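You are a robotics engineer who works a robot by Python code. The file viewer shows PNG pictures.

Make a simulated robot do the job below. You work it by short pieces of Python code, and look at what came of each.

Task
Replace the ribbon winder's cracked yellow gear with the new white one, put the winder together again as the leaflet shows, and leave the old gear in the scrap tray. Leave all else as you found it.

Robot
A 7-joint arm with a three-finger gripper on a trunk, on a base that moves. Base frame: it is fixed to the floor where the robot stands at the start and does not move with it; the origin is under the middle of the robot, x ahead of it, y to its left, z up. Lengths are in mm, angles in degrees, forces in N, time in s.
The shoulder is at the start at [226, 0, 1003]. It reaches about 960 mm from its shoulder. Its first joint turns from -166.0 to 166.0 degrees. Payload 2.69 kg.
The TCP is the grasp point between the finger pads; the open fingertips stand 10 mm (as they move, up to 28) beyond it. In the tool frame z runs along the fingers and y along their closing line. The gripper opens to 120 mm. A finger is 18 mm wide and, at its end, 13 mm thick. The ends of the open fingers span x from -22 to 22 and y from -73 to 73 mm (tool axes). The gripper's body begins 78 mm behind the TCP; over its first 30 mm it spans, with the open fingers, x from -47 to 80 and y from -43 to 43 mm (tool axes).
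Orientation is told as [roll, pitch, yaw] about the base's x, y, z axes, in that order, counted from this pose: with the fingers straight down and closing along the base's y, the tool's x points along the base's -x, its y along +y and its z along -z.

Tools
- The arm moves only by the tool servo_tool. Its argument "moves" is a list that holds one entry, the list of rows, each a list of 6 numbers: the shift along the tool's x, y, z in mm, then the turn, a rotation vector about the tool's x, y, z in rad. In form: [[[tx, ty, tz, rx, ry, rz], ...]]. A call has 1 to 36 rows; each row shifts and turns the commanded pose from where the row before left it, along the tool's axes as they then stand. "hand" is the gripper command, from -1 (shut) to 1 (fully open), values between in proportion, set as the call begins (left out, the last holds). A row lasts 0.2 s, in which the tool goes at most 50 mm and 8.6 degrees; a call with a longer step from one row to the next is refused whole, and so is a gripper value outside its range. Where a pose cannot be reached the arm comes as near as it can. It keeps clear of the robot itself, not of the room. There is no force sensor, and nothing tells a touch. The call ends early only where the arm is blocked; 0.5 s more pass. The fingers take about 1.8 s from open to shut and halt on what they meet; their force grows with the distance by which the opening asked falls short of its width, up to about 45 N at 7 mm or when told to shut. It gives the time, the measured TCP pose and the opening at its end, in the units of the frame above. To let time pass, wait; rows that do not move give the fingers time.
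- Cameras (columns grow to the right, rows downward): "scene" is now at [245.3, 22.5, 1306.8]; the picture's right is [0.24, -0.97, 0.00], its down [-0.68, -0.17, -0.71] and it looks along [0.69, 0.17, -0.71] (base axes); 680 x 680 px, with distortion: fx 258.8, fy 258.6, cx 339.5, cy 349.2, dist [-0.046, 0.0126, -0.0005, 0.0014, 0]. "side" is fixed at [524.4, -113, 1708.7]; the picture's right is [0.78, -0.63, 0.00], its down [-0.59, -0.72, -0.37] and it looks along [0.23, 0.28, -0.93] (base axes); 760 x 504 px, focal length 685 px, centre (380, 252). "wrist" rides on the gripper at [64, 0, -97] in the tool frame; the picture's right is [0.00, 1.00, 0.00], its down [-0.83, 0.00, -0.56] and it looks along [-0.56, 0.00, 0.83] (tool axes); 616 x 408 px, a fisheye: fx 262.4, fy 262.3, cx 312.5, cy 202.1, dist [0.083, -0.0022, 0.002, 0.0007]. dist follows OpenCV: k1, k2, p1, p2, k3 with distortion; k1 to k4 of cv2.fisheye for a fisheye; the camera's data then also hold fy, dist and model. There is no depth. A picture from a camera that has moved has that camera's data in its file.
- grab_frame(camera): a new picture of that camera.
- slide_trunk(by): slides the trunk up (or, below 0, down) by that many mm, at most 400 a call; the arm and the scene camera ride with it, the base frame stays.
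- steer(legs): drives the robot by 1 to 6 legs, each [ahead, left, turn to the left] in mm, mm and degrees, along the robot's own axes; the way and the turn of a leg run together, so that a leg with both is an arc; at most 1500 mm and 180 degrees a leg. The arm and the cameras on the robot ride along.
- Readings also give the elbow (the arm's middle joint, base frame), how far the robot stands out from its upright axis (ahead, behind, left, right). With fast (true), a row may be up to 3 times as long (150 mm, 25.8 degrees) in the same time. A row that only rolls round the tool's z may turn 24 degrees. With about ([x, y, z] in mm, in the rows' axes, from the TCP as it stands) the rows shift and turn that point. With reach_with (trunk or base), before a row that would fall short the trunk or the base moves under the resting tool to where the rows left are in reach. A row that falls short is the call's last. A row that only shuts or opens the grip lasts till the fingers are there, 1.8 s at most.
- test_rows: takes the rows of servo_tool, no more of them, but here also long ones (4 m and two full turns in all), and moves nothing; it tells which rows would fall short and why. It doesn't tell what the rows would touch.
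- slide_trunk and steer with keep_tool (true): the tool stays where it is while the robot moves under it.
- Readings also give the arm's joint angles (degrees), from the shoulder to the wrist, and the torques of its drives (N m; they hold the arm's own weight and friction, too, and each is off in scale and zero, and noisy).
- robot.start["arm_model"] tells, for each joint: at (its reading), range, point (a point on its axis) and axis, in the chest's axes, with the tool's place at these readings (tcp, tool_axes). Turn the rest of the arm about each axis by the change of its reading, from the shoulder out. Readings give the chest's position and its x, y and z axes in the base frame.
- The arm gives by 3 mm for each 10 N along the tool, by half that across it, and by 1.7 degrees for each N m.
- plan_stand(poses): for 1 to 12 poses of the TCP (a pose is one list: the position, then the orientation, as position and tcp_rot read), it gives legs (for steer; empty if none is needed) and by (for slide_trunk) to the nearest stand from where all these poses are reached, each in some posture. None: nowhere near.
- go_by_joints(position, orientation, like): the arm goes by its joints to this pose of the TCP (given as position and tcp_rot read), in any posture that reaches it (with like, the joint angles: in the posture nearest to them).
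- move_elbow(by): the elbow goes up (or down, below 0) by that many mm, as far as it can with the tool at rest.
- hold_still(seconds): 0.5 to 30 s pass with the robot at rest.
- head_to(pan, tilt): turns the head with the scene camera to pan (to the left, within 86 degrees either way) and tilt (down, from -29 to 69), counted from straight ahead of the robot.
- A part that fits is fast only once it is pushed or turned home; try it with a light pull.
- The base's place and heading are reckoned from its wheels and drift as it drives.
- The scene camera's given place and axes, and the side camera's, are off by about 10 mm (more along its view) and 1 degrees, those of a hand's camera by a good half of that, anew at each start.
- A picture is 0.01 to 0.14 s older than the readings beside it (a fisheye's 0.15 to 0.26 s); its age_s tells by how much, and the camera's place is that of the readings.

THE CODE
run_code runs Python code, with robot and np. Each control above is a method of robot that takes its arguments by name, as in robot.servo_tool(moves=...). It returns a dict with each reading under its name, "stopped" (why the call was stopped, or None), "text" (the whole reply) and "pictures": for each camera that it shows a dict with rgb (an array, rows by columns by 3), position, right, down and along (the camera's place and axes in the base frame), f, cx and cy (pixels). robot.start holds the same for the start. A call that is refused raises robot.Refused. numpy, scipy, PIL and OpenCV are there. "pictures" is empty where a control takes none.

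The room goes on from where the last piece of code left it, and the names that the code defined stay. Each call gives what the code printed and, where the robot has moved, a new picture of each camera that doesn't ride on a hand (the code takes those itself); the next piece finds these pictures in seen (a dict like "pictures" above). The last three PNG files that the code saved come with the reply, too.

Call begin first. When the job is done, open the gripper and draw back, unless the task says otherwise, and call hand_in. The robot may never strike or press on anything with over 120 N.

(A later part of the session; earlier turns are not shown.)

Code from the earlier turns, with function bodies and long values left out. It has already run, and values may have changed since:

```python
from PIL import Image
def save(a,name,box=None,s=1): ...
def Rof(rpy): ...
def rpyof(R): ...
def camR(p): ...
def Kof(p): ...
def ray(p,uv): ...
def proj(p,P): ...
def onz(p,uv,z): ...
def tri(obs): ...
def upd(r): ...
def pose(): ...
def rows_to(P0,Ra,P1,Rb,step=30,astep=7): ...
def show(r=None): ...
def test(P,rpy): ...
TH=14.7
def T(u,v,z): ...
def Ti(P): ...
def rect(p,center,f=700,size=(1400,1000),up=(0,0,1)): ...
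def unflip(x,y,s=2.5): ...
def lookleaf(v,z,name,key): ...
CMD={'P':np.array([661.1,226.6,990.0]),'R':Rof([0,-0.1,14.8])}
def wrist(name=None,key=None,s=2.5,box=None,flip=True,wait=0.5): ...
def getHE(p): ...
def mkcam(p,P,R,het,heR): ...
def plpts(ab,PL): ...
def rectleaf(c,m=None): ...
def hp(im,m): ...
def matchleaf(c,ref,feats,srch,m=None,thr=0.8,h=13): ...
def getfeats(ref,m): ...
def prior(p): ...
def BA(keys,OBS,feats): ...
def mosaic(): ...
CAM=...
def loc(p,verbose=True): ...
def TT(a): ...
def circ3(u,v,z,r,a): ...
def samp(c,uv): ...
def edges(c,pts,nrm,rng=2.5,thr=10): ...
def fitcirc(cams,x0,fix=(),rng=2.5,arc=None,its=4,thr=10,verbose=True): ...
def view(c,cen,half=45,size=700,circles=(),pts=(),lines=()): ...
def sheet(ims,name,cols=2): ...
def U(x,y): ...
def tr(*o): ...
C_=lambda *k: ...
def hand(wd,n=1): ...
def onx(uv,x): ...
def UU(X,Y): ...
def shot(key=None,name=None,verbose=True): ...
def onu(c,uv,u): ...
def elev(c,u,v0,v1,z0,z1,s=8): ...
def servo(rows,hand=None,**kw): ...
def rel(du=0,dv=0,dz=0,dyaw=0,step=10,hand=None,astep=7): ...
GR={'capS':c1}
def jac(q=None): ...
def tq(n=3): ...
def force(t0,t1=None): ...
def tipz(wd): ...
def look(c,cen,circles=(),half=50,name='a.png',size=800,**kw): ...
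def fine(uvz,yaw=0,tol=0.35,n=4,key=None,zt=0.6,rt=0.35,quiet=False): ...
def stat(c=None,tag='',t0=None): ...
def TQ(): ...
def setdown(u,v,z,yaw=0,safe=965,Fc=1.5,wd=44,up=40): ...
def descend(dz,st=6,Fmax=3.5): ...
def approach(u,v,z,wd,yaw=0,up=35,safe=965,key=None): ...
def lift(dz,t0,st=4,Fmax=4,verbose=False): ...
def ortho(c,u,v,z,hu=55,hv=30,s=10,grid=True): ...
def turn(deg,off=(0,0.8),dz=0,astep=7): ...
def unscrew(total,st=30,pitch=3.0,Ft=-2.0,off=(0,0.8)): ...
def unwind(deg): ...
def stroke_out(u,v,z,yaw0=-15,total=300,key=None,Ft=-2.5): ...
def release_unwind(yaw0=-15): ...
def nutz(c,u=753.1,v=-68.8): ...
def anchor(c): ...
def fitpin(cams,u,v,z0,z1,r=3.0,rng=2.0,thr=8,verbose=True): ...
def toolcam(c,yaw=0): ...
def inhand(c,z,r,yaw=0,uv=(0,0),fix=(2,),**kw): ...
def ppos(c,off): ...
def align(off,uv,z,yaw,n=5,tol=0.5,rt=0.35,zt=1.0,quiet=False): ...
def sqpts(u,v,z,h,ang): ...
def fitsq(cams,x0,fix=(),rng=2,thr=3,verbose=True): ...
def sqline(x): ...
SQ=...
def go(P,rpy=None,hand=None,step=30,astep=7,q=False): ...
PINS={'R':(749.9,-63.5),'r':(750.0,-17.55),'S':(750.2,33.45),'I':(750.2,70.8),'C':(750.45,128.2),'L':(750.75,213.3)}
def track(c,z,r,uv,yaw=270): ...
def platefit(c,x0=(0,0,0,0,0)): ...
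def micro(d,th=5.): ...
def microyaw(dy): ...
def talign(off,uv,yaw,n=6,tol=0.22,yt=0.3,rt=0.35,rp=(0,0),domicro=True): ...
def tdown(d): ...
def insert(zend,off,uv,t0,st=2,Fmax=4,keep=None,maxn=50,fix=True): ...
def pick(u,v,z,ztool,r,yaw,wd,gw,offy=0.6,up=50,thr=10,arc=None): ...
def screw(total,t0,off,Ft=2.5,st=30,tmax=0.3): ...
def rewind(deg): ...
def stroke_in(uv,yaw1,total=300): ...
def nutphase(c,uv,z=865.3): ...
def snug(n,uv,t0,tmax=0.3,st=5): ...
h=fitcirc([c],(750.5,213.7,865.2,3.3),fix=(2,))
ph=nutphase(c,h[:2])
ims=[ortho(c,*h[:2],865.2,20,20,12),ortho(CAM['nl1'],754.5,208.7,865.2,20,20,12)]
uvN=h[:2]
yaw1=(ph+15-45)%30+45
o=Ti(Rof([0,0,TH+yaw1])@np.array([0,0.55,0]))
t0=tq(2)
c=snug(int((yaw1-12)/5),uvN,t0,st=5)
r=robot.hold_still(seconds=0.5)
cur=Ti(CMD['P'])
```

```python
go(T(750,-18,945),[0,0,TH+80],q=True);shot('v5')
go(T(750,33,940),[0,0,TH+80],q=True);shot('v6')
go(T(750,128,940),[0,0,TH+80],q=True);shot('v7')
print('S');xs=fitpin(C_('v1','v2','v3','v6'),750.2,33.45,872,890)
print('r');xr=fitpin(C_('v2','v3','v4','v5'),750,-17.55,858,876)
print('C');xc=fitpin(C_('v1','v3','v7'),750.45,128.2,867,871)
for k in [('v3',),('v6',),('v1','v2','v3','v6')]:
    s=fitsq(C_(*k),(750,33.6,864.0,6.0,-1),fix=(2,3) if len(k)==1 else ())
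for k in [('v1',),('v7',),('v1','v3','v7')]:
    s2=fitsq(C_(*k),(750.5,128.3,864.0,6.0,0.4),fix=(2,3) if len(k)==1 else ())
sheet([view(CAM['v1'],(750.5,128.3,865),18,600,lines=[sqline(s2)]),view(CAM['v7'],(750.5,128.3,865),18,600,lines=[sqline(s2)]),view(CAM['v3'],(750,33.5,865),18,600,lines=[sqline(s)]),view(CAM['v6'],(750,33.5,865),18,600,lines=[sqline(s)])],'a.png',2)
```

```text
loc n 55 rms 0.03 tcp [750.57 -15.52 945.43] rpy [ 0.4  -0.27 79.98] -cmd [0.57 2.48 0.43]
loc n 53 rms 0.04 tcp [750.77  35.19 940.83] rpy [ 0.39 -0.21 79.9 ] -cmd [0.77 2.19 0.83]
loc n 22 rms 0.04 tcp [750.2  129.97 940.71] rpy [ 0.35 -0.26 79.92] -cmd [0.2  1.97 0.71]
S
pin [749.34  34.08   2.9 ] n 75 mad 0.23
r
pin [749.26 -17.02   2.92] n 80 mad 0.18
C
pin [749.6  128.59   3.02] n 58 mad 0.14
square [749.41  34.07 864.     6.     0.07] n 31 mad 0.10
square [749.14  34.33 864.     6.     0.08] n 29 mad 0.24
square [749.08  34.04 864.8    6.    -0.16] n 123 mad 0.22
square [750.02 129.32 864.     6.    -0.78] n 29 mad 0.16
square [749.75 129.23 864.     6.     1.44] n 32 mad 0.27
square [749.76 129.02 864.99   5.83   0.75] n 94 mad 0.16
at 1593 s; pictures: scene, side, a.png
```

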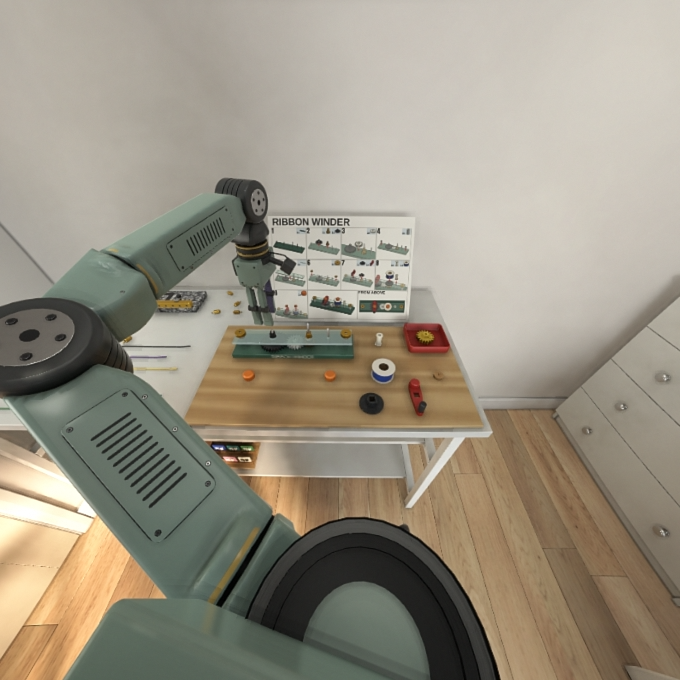

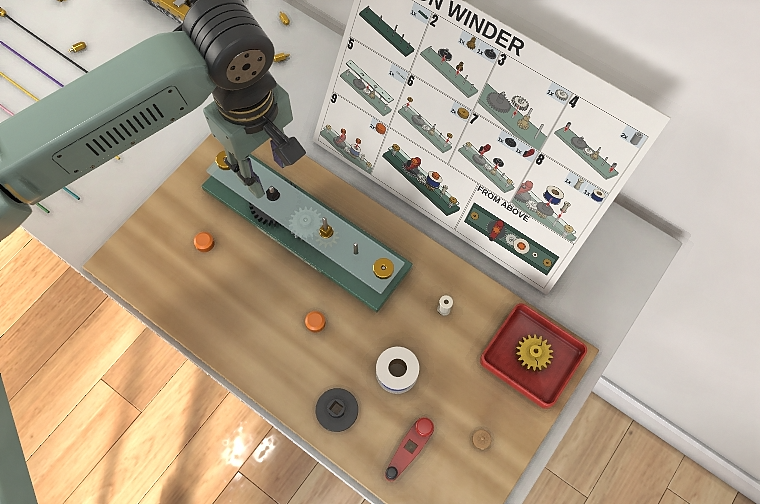

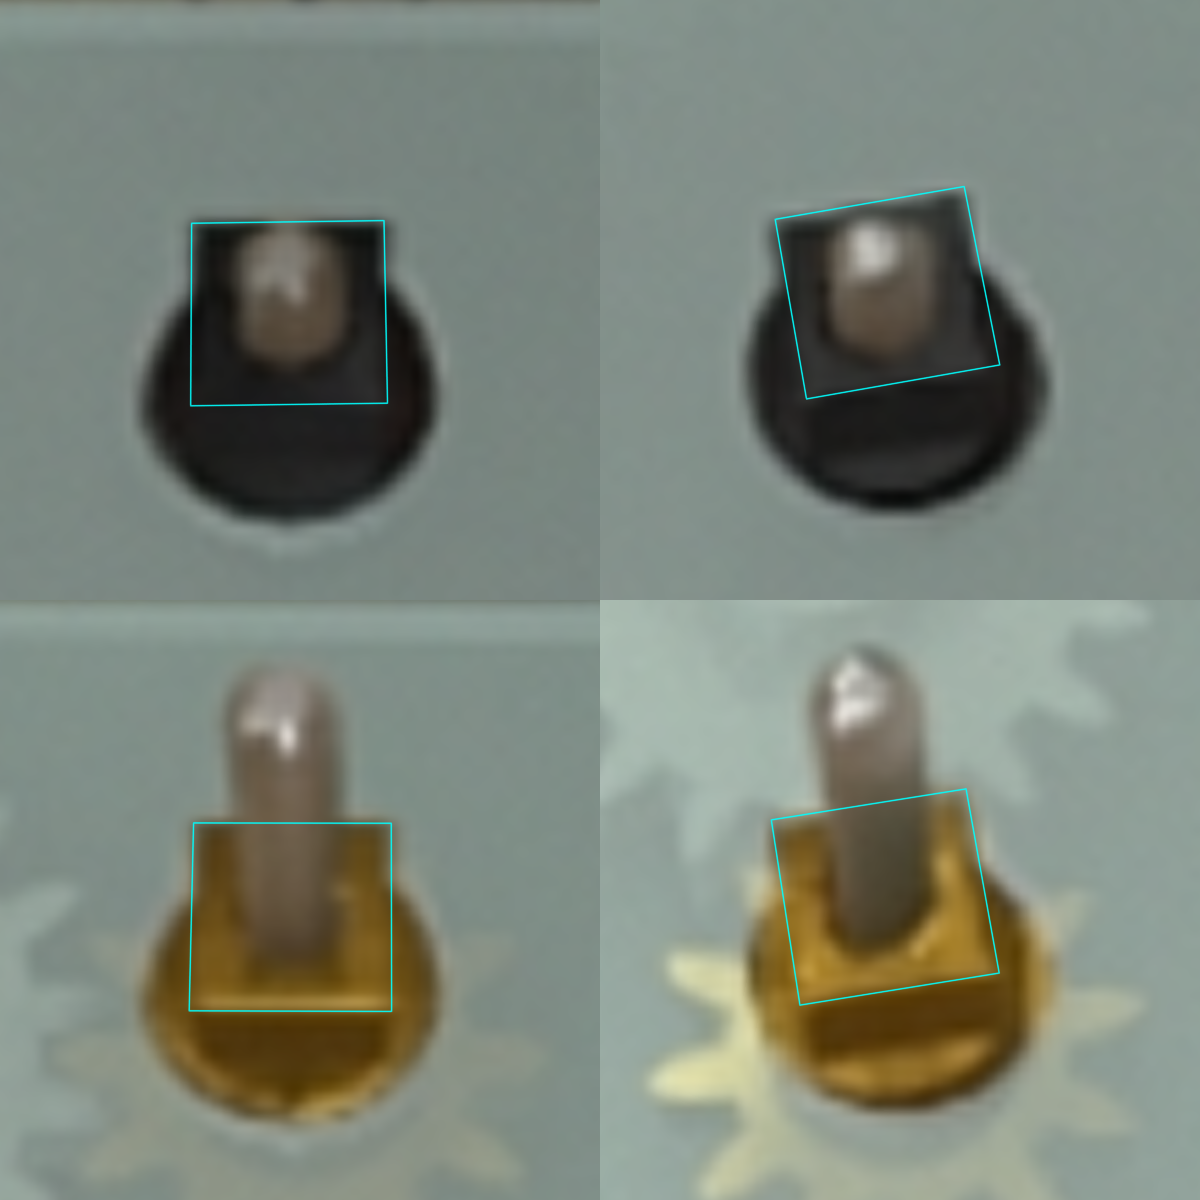

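```python
PINS.update(S=(749.3,34.07),r=(749.26,-17.0),C=(749.62,128.65))
SQ['S']=np.array([749.15,34.05,864.8,6,0.]);SQ['C']=np.array([749.75,129.0,864.8,6,0.6])
ims=[]
for k in ['leaf1','leaf2','leaf3','l3','l7','l5']:
    ims.append(CAM[k]['rgb'][::-1,::-1])
sheet(ims,'a.png',3)
print(type(GR['disc']), GR['disc'].keys() if isinstance(GR['disc'],dict) else '')
ims=[GR[k]['rgb'][::-1,::-1] if isinstance(GR[k],dict) and 'rgb' in GR[k] else None for k in ['disc','crank','spool','roller','capS','capC']]
if all(i is not None for i in ims): sheet(ims,'b.png',3)
else: print({k:GR[k] for k in ['disc']})
Image.fromarray(CAM['l7']['rgb'][::-1,::-1]).resize((1848,1224),Image.BICUBIC).save('c.png')
```

```text
<class 'dict'> dict_keys(['rgb', 'f', 'fy', 'cx', 'cy', 'dist', 'model', 'position', 'right', 'down', 'along', 'P', 'R', 'n', 'width'])
at 1593 s; pictures: a.png, b.png, c.png
```

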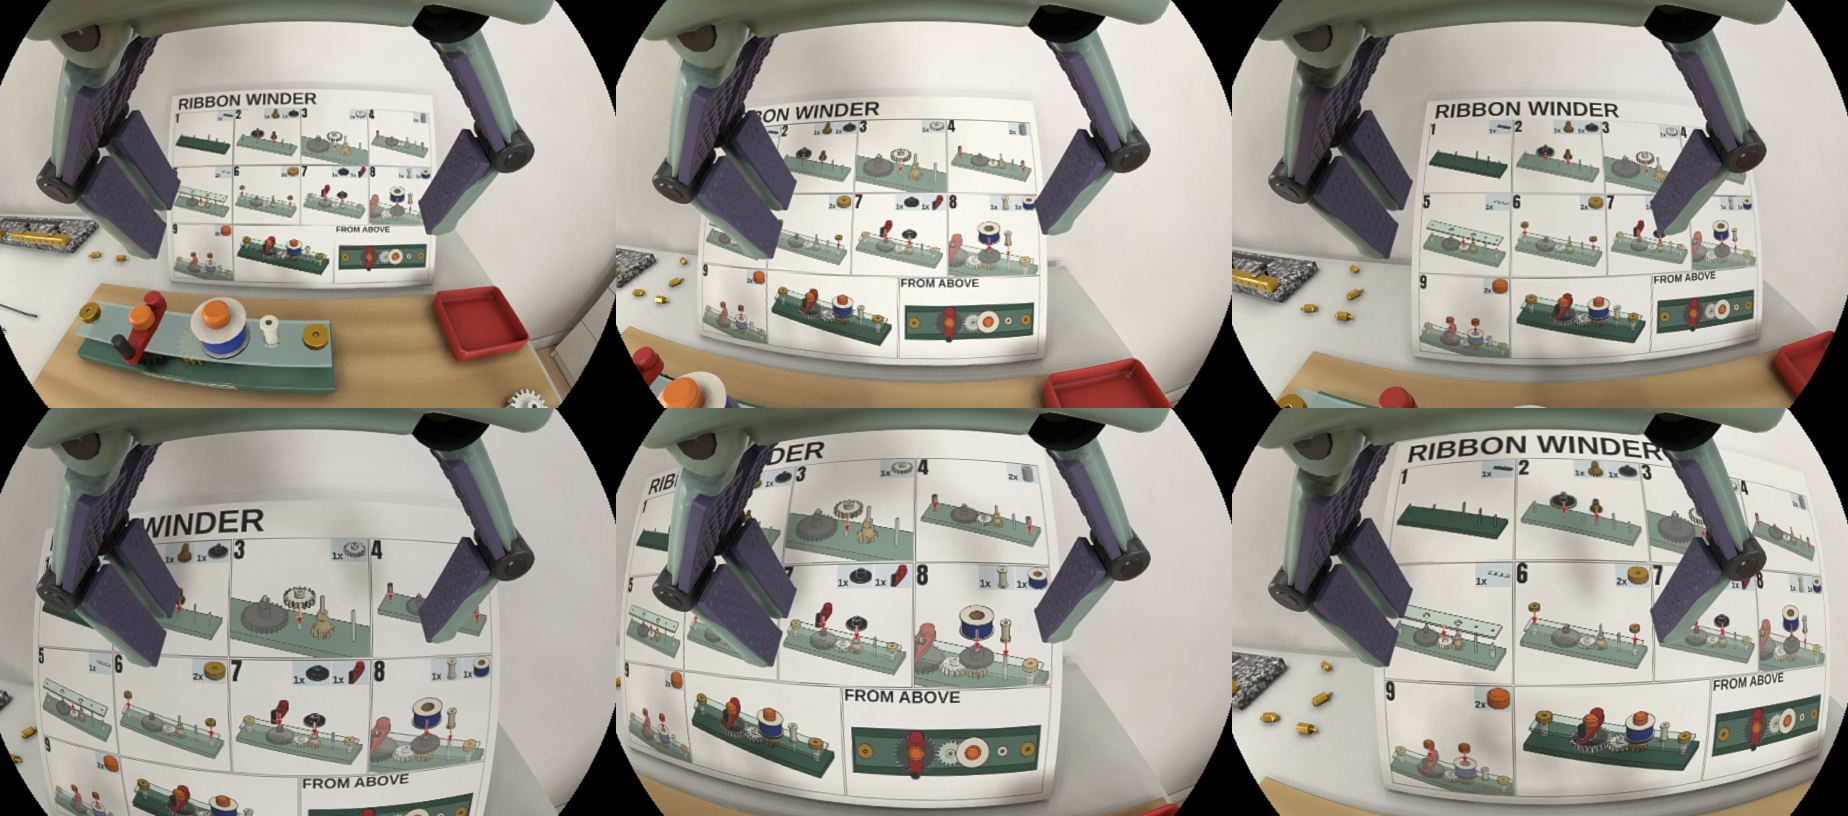

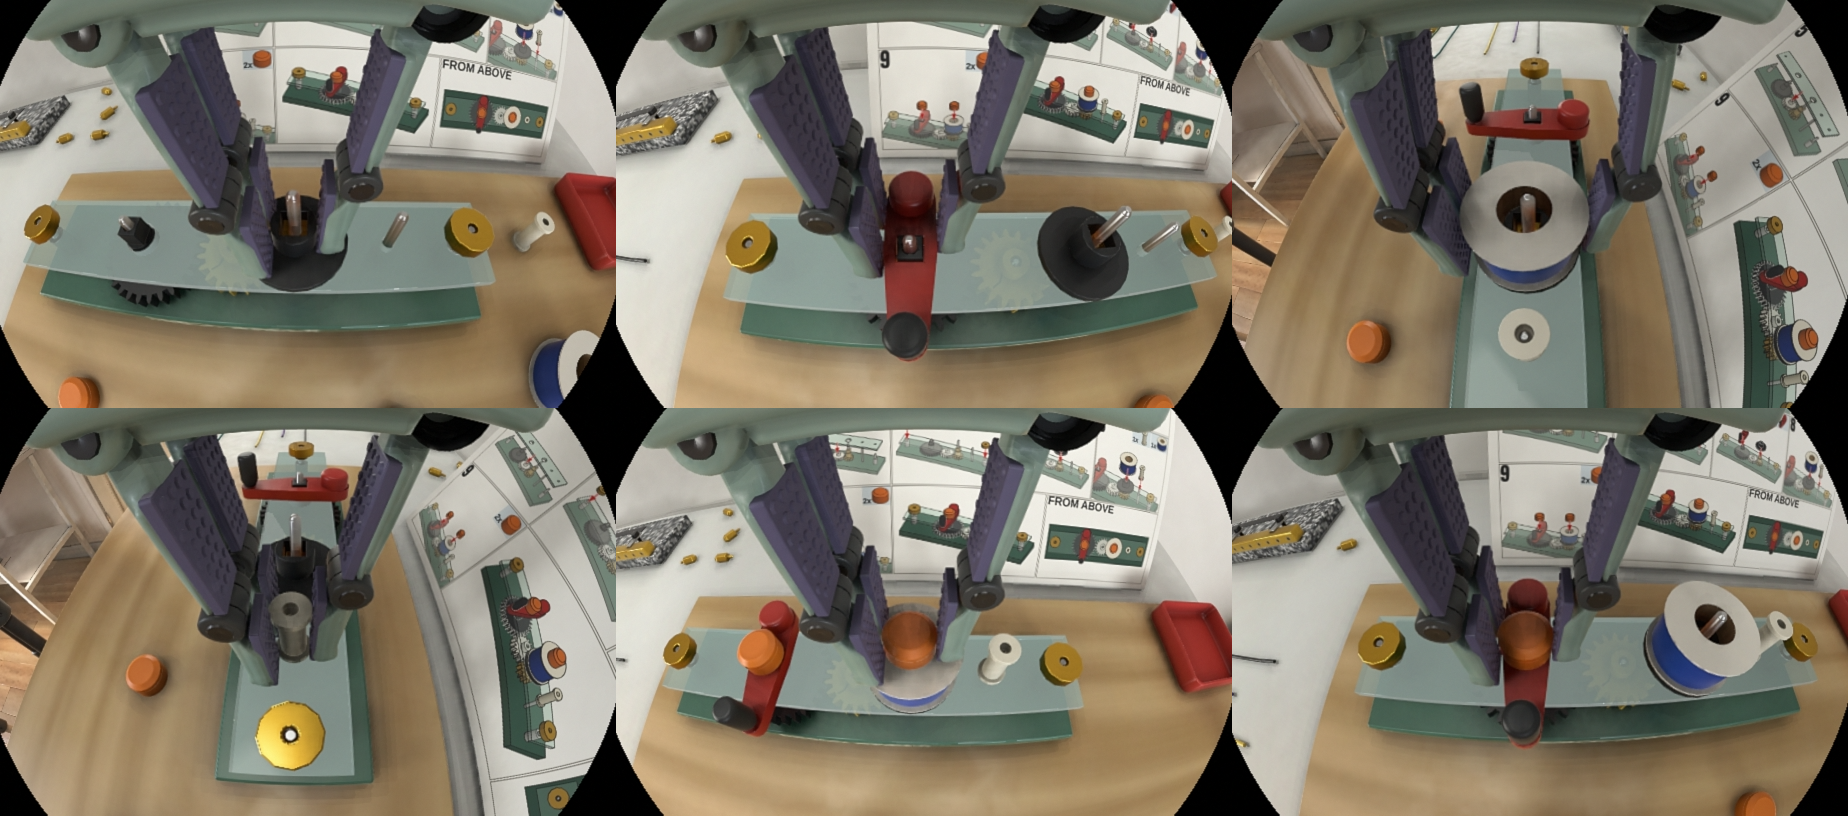

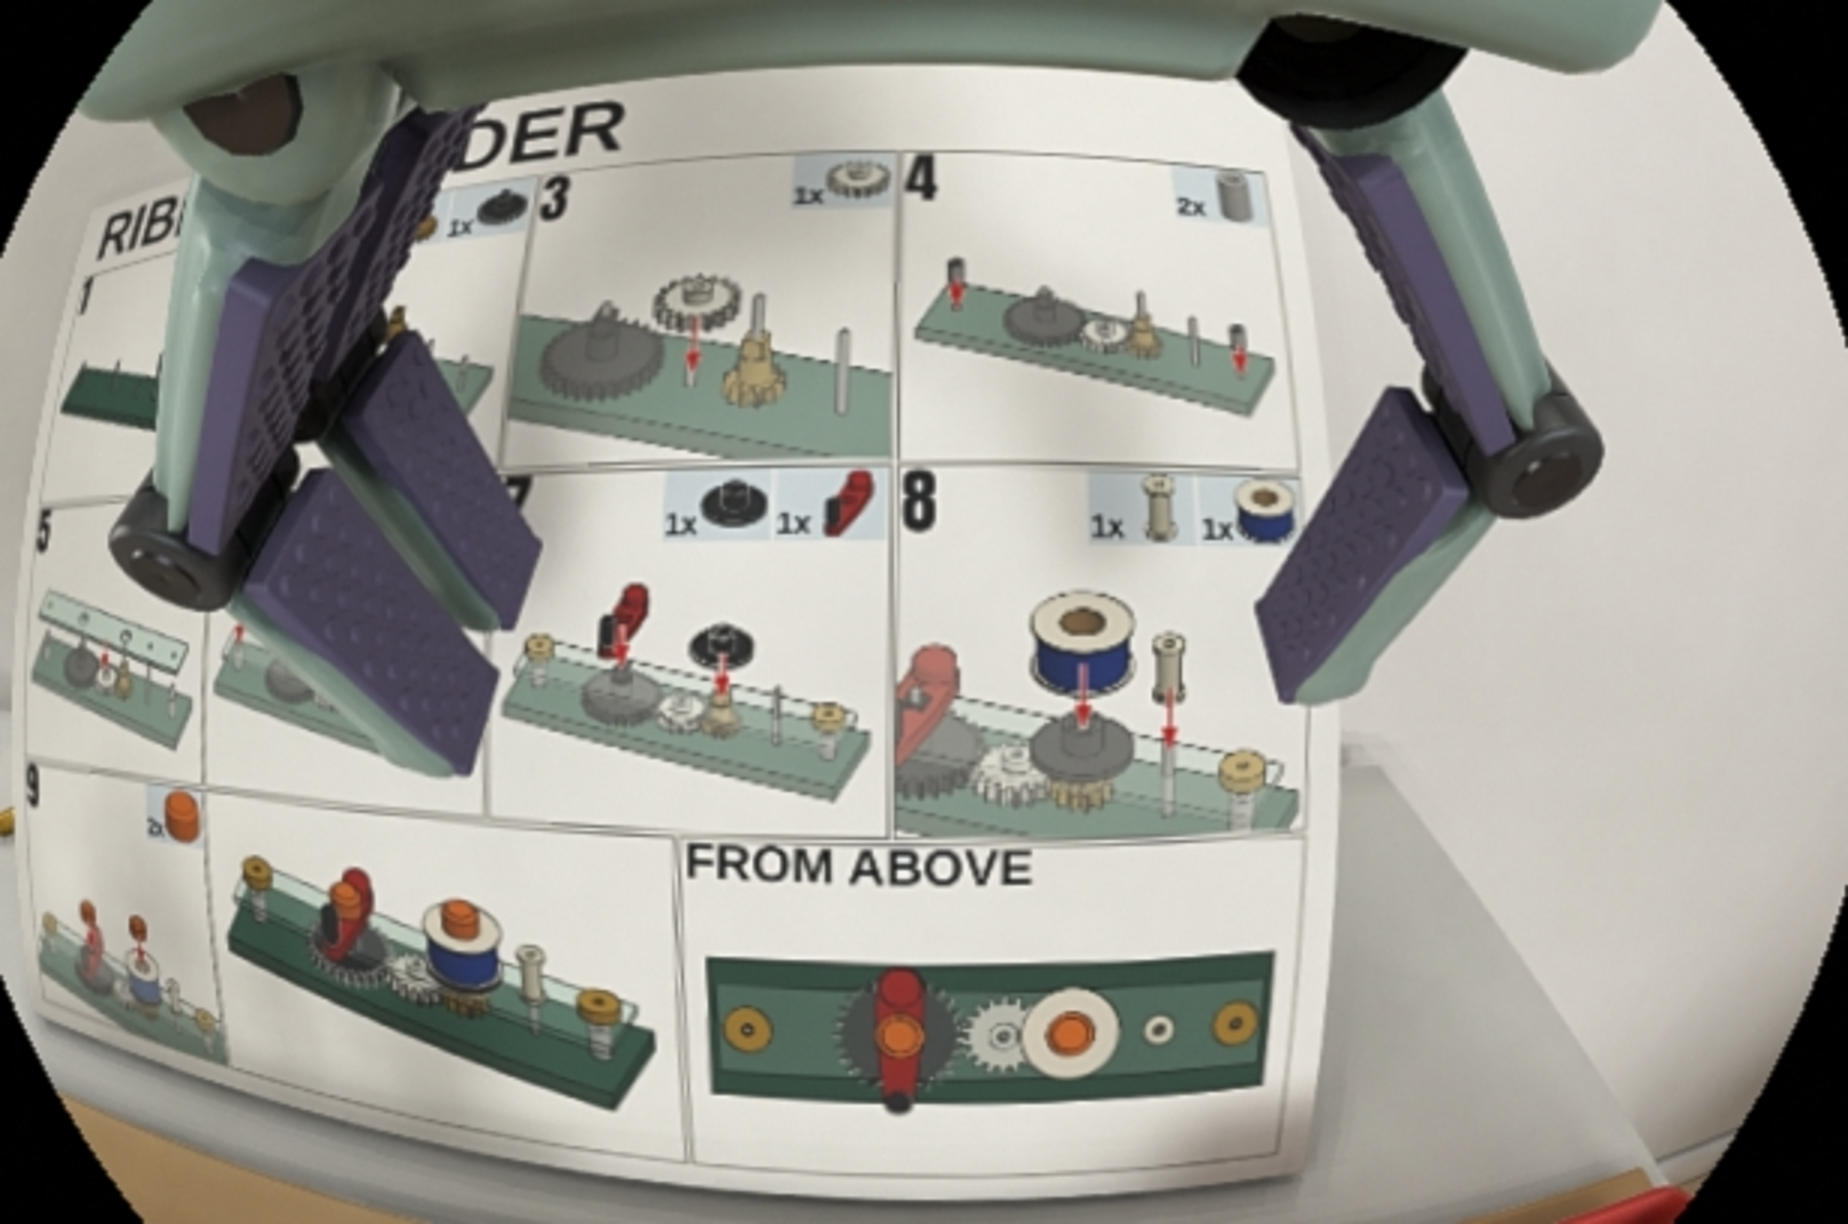

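```python
go(T(700,0,950),[0,0,TH],q=True)
go(T(571,-118,935),[0,0,TH],q=True);shot('e0')
go(T(571,-118,895),q=True,step=18);shot('e1')
xd=fitsq(C_('e0','e1'),(570,-118,827.9,6.5,-0.6),fix=(2,))
xc=fitcirc(C_('e0','e1'),(570,-118,827.9,11.2),fix=(2,),thr=3)
xo=fitcirc(C_('e0','e1'),(570,-118,812,28),thr=8,arc=(110,250))
sheet([view(CAM['e0'],(570,-118,825),35,800,lines=[sqline(xd)],circles=[xc,xo]),view(CAM['e1'],(570,-118,825),35,800,lines=[sqline(xd)],circles=[xc,xo])],'a.png',2)
c=GR['disc'];print(Ti(c['P']),rpyof(c['R']),c['width'])
x=inhand(c,-15.5,11.2,0,(0,0.4),thr=3);s=fitsq([toolcam(c)],(0,0.4,-15.5,6.5,0),fix=(2,))
xo2=inhand(c,-31.4,28,0,(0,0.4),thr=8,fix=(3,))
sheet([view(toolcam(c),(0,0,-18),35,800,lines=[sqline(s)],circles=[x,xo2])],'b.png',1)
```

```text
loc n 39 rms 0.06 tcp [ 571.48 -116.49  935.28] rpy [ 0.07  0.16 -0.13] -cmd [0.48 1.51 0.28]
loc n 23 rms 0.08 tcp [ 572.16 -115.09  895.17] rpy [ 0.11  0.2  -0.11] -cmd [1.16 2.91 0.17]
square [ 570.38 -119.15  827.9     6.43   -1.79] n 68 mad 0.24
circle [ 570.4  -119.54  827.9    11.26] n 143 mad 0.26
circle [ 571.65 -119.47  809.14   28.2 ] n 58 mad 0.12
[752.56  28.09 888.52] [ 0.26  0.15 14.77] 22.3
circle [ -0.09   0.5  -15.5   11.09] n 59 mad 0.25
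square [  0.09   0.58 -15.5    6.4    0.05] n 33 mad 0.15
circle [ -0.56   1.01 -29.92  28.  ] n 45 mad 0.27
at 1600 s; pictures: scene, side, a.png, b.png
```

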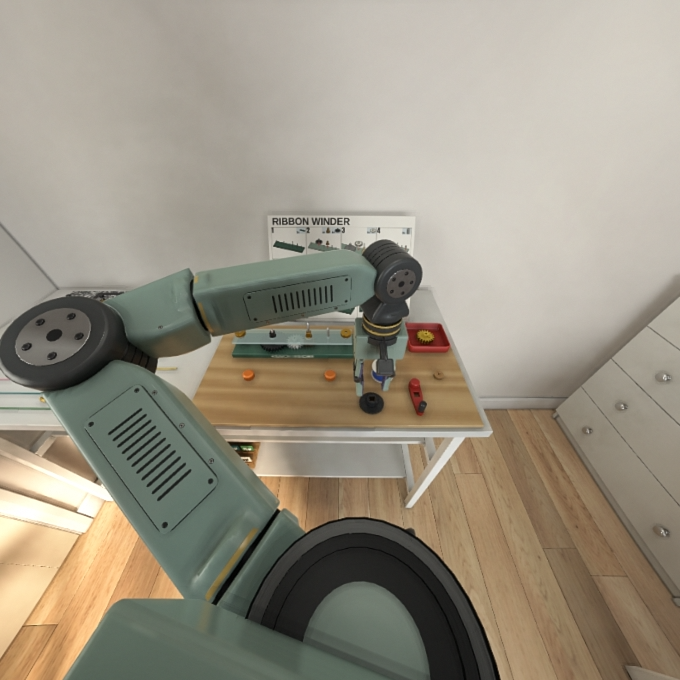

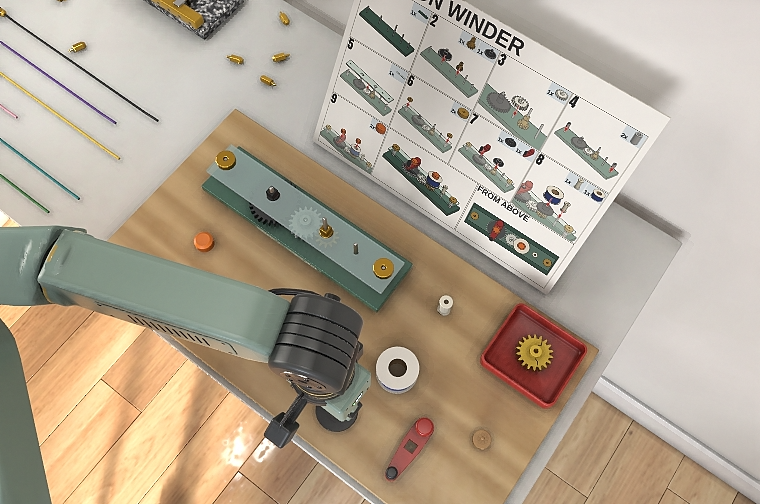

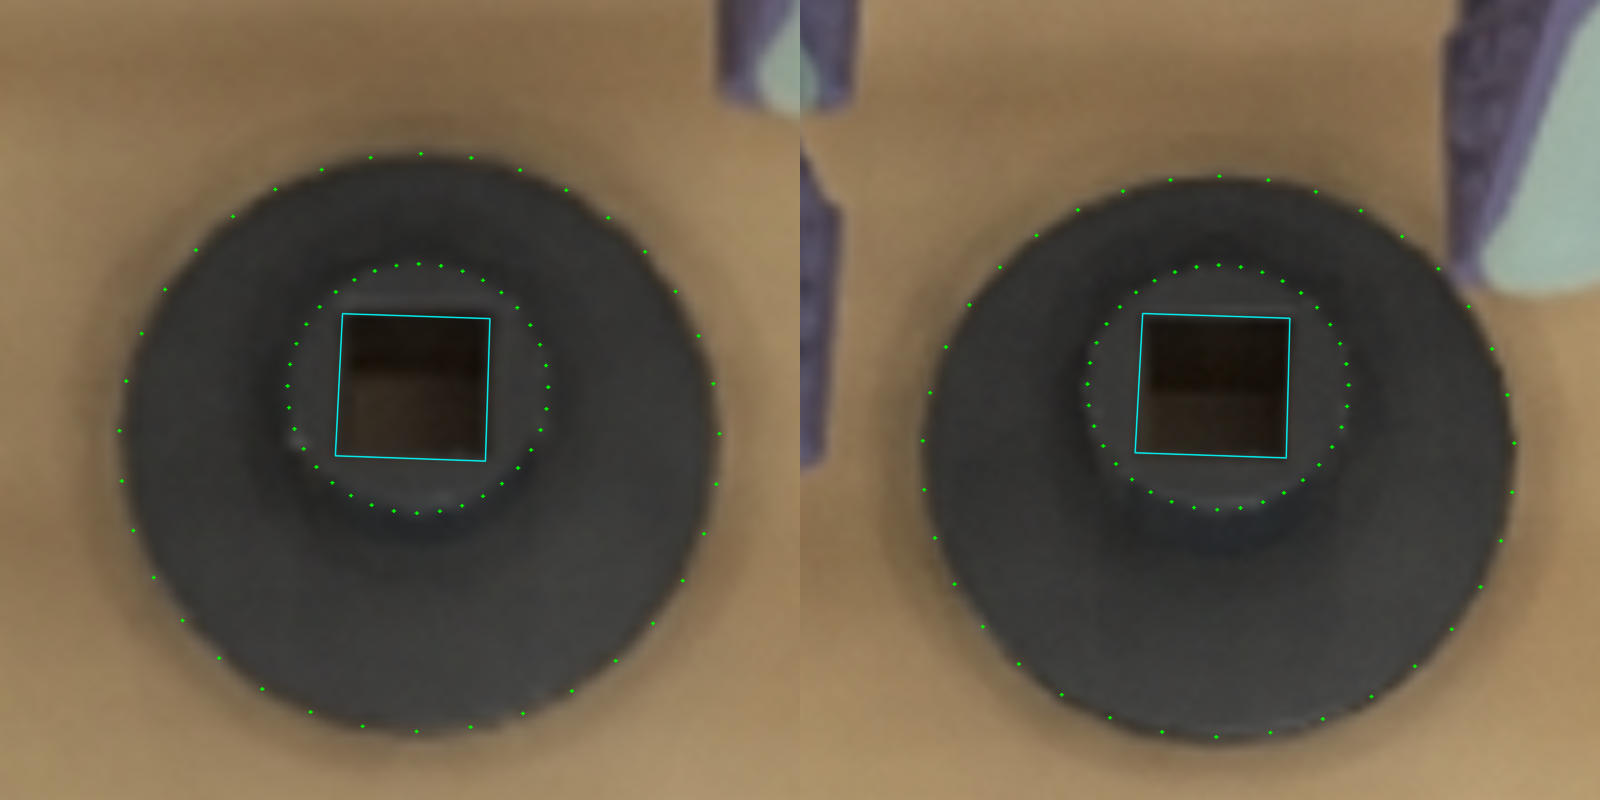

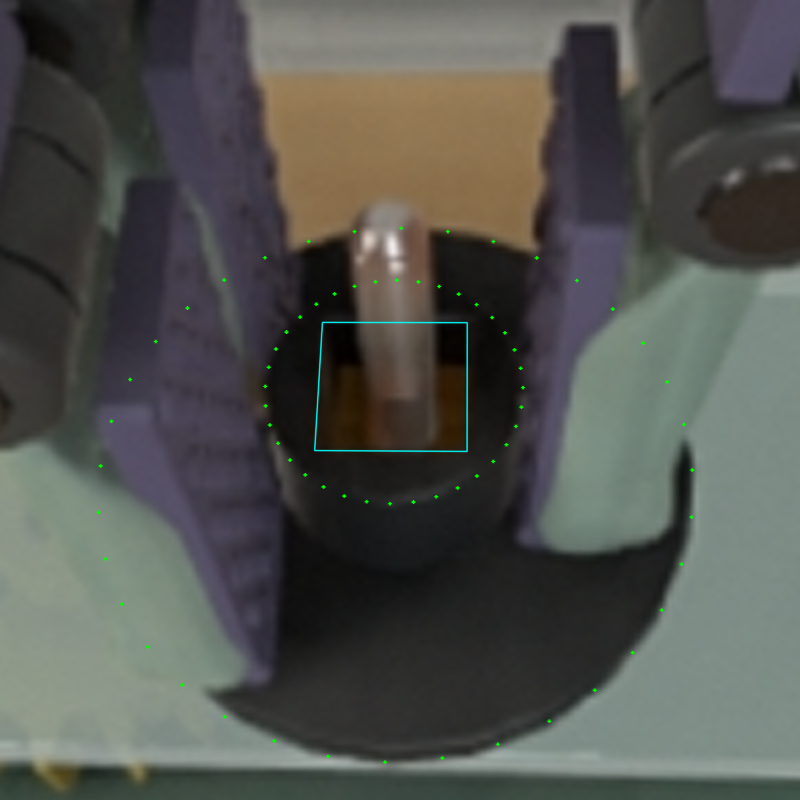

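```python
c,t0=pick(570.4,-119.3,844.0,-16.1,11.2,-1.5,38,16,offy=0.5,up=45,thr=3)
lift(12,t0,4)
c=shot('dh');tc=toolcam(c)
x=inhand(c,-16.1,11.2,0,(0,0.5),thr=3);s=fitsq([tc],(0,0.5,-16.1,6.5,0),fix=(2,))
xo=inhand(c,-32,28.1,0,(0,0.5),thr=8,fix=(3,))
sheet([view(tc,(0,0,-18),35,800,lines=[sqline(s)],circles=[x,xo])],'a.png',1)
```

```text
fine 2 n 18 e [-0.29  0.29  0.41] rot [ 0.04 -0.27  0.11] cmd [ 569.87 -120.98  888.8 ]
circle [  0.07  -0.89 -16.1   11.38] n 71 mad 0.23
circle [ -0.1   -0.   -16.1   11.34] n 69 mad 0.26
grip n 0 true [ 569.32 -120.26  844.4 ] t-c [-0.52  1.72  0.6 ] rpy [ 0.03  0.13 -1.59] w 22.4 F [-0.09 -0.08  0.09]
loc n 0 rms 0.00 tcp [ 569.25 -120.58  855.87] rpy [ 0.06  0.16 -1.63] -cmd [-0.6   1.4   0.07]
circle [ -0.02   0.39 -16.1   11.34] n 58 mad 0.24
square [ -0.13   0.46 -16.1    6.35   0.21] n 34 mad 0.18
circle [ -0.16   1.01 -31.66  28.1 ] n 43 mad 0.36
at 1617 s; pictures: scene, side, a.png
```

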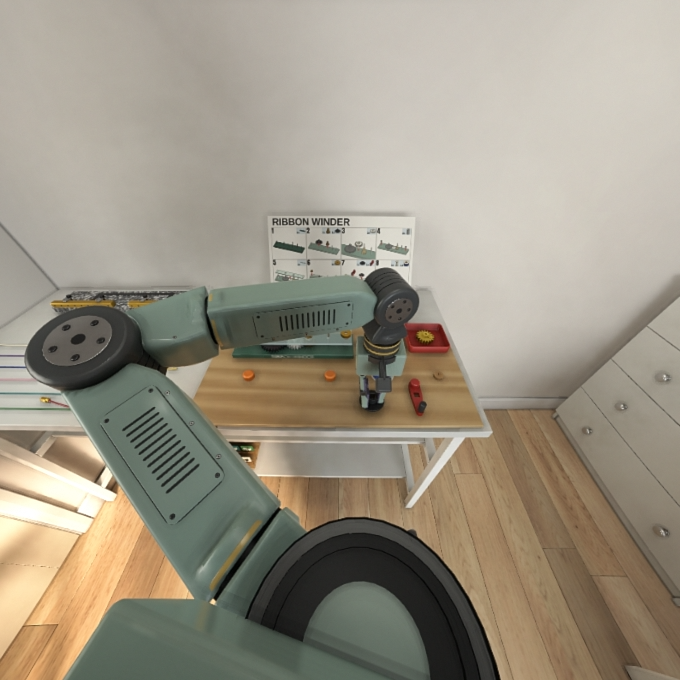

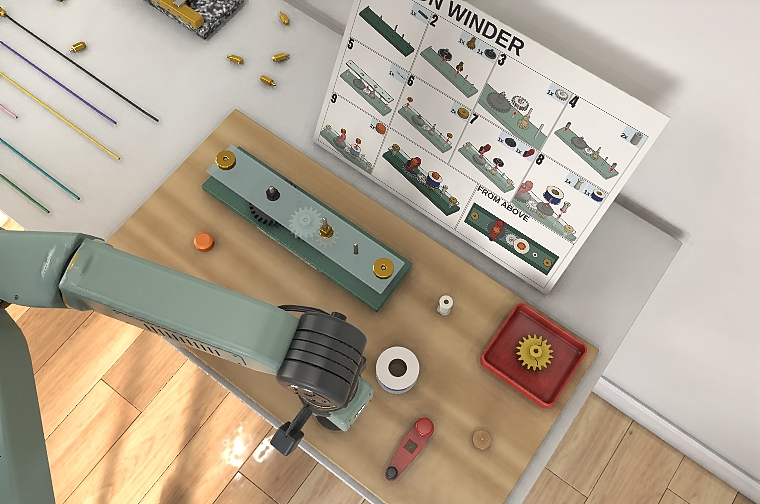

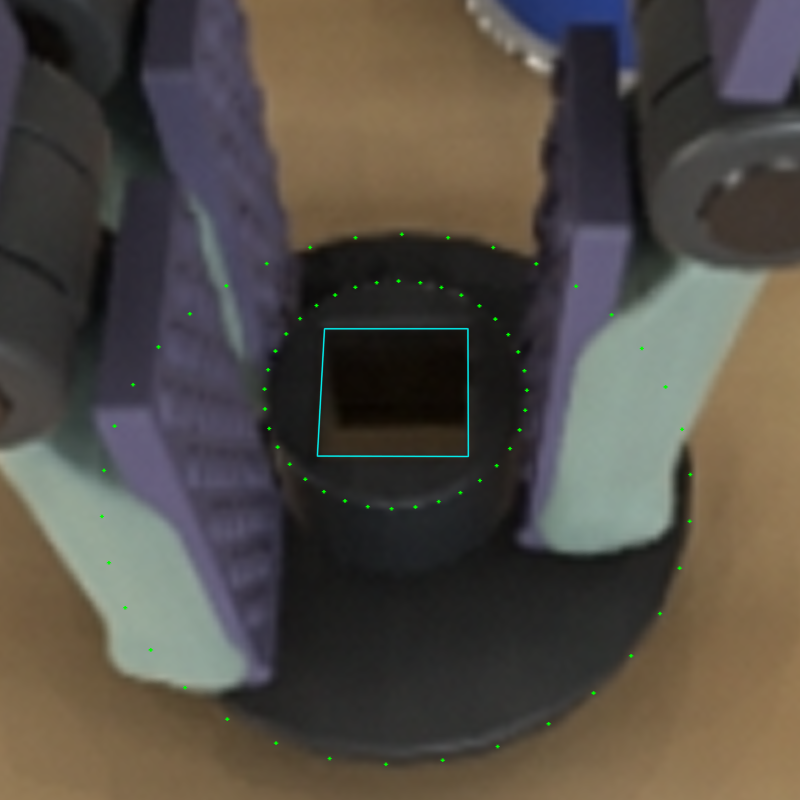

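```python
cur=Ti(CMD['P']);go(T(cur[0],cur[1],950),q=True,step=20)
go(T(748.8,31.5,950),[0,0,TH],q=True,step=25)
offD=(0.12,0.75,35);uvS=(749.22,34.05)
go(T(748.8,31.5,940),q=True)
c=talign(offD,uvS,-0.1,tol=0.6,domicro=False)
descend(34)
c=talign(offD,uvS,-0.1,tol=0.25)
CAM['dh2']=c
s=fitsq([toolcam(c)],(0,0.5,-16.1,6.5,0),fix=(2,))
look(c,(749.2,34,880),half=40,name='a.png')
```

```text
talign 0 n 74 e [-1.38  1.  ] rot(tool) [ 0.17 -0.14 -0.34] z 939.3
 talign 1 n 74 e [ 0.74 -0.23] rot(tool) [ 0.17 -0.13  0.17] z 939.1
 talign 2 n 75 e [-0.66 -1.18] rot(tool) [ 0.17 -0.12  0.18] z 939.1
 talign 3 n 74 e [ 0.34 -0.24] rot(tool) [ 0.18 -0.13  0.17] z 939.1
 talign 0 n 54 e [ 1.   -1.47] rot(tool) [ 0.18 -0.14  0.17] z 905.4
 talign 1 n 54 e [-0.55 -0.2 ] rot(tool) [ 0.18 -0.13  0.19] z 905.5
 talign 2 n 54 e [0.09 2.07] rot(tool) [-0.09 -0.17  0.39] z 904.8
 talign 3 n 54 e [ 0.44 -0.81] rot(tool) [-0.07 -0.17 -0.08] z 905.7
 talign 4 n 54 e [ 0.44 -0.82] rot(tool) [-0.07 -0.17 -0.08] z 905.7
 talign 5 n 54 e [0.44 1.21] rot(tool) [-0.07 -0.16 -0.09] z 905.5
square [ -0.19   0.6  -16.1    6.34   1.54] n 33 mad 0.12
at 1637 s; pictures: scene, side, a.png
```

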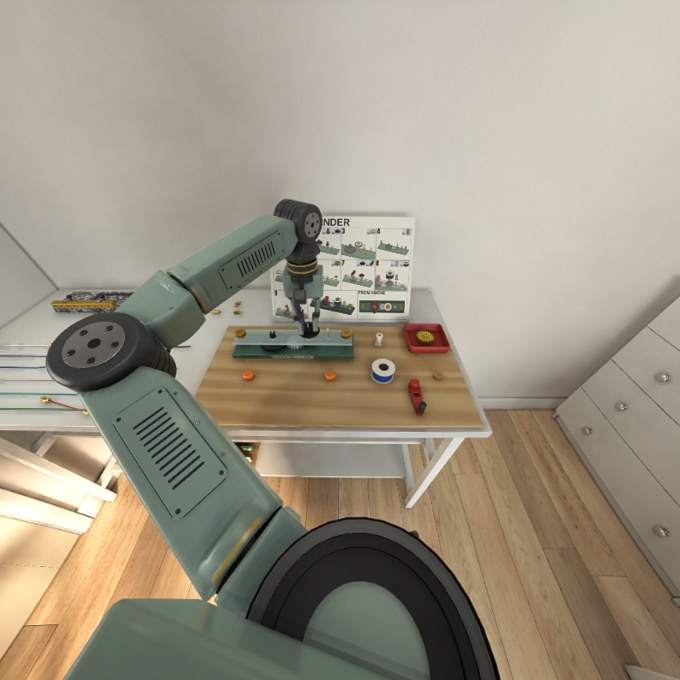

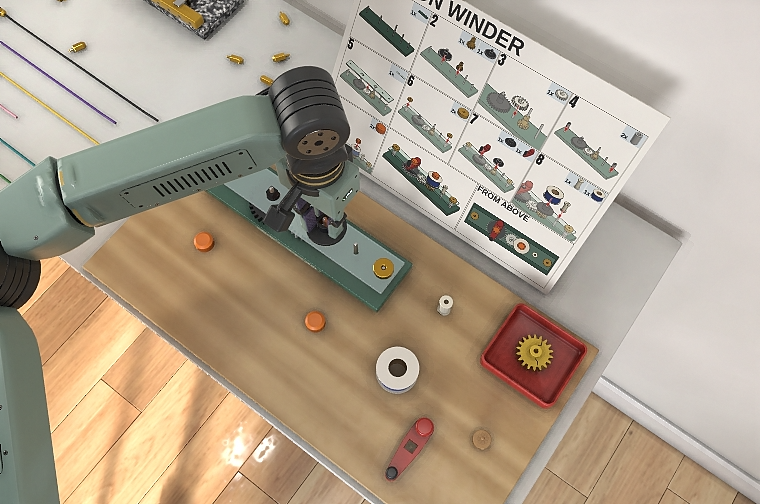

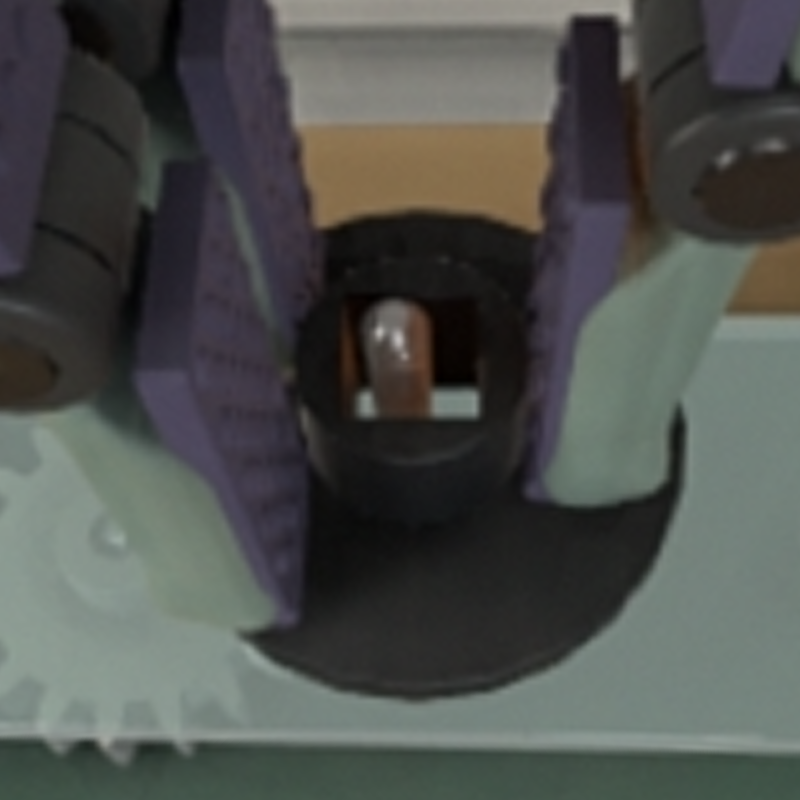

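```python
c=talign(offD,uvS,-0.1,tol=0.3,n=6)
print(Ti(CMD['P']),Ti(pose()[0]))
```

```text
talign 0 n 54 e [0.44 1.19] rot(tool) [-0.08 -0.16 -0.09] z 905.5
 talign 1 n 54 e [0.45 0.18] rot(tool) [-0.08 -0.17 -0.08] z 905.4
 talign 2 n 54 e [-0.2 -0.9] rot(tool) [-0.05 -0.15 -0.22] z 905.8
 talign 3 n 54 e [-0.15  0.21] rot(tool) [-0.07 -0.16 -0.24] z 905.7
[748.71  30.42 906.  ] [748.83  33.16 906.5 ]
at 1641 s; pictures: scene, side
```

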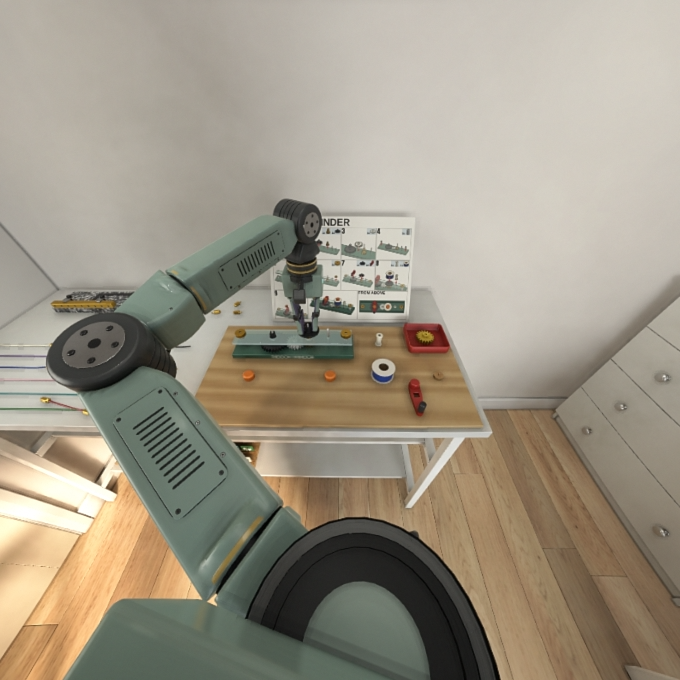

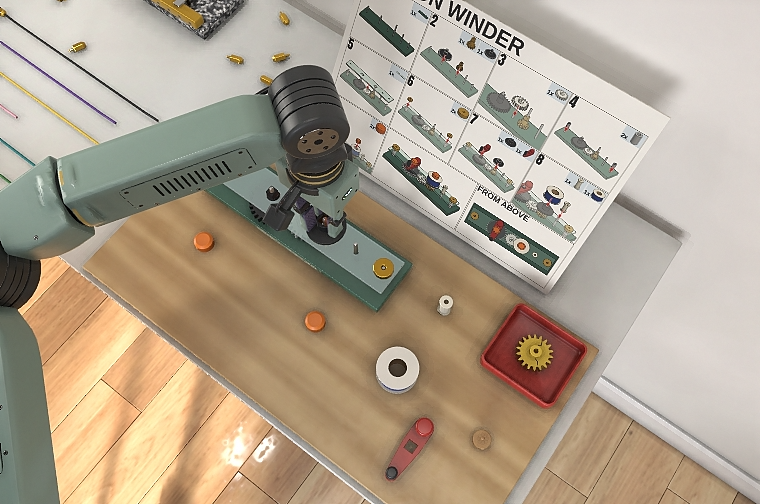

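```python
t0=tq(2);K=[]
c,F=insert(887.0,offD,uvS,t0,st=2,Fmax=3.5,keep=K)
x=inhand(c,-16.1,11.3,0,(0,0.5),thr=3,fix=(3,))
sheet([view(c,(749.2,34,868),40,700),view(GR['disc'],(752.6,28.9,868),40,700)],'a.png',2)
```

```text
z 904.2 e [-0.21  0.21] F [-0.1 -0.1 -0.2] n 54 rpy [-0.08  0.15 -0.35] tq7 -0.06
  z 902.1 e [-0.21  0.13] F [ 0.1 -0.  -0.3] n 54 rpy [-0.08  0.15 -0.36] tq7 -0.05
  z 900.1 e [-1.12  0.15] F [ 0.1  0.1 -0.1] n 53 rpy [-0.06  0.17 -0.34] tq7 -0.05
   fix [1. 0.]
  z 897.9 e [0.86 0.16] F [ 0.2 -0.1  0. ] n 50 rpy [-0.08  0.16 -0.35] tq7 -0.04
   fix [-1.  0.]
  z 895.7 e [-0.09  0.12] F [ 0.2  0.1 -0.1] n 50 rpy [-0.08  0.16 -0.35] tq7 -0.04
  z 893.6 e [-0.1   0.15] F [-0.   0.1 -0. ] n 50 rpy [-0.08  0.16 -0.34] tq7 -0.04
  z 892.5 e [-0.04  0.17] F [ 0.   0.1 -0.2] n 50 rpy [-0.09  0.17 -0.35] tq7 -0.05
  z 890.4 e [-0.05  0.13] F [-0.1  0.1  0.1] n 49 rpy [-0.09  0.18 -0.36] tq7 -0.02
  z 889.3 e [-0.03  0.14] F [0.6 0.1 2.3] n 47 rpy [-0.05  0.12 -0.36] tq7 -0.03
  z 889.3 e [-0.05  0.06] F [ 0.4 -1.2  6.3] n 48 rpy [-0.19  0.06 -0.4 ] tq7 -0.05
circle [  0.76   0.54 -17.83  11.3 ] n 54 mad 0.28
at 1653 s; pictures: scene, side, a.png
```

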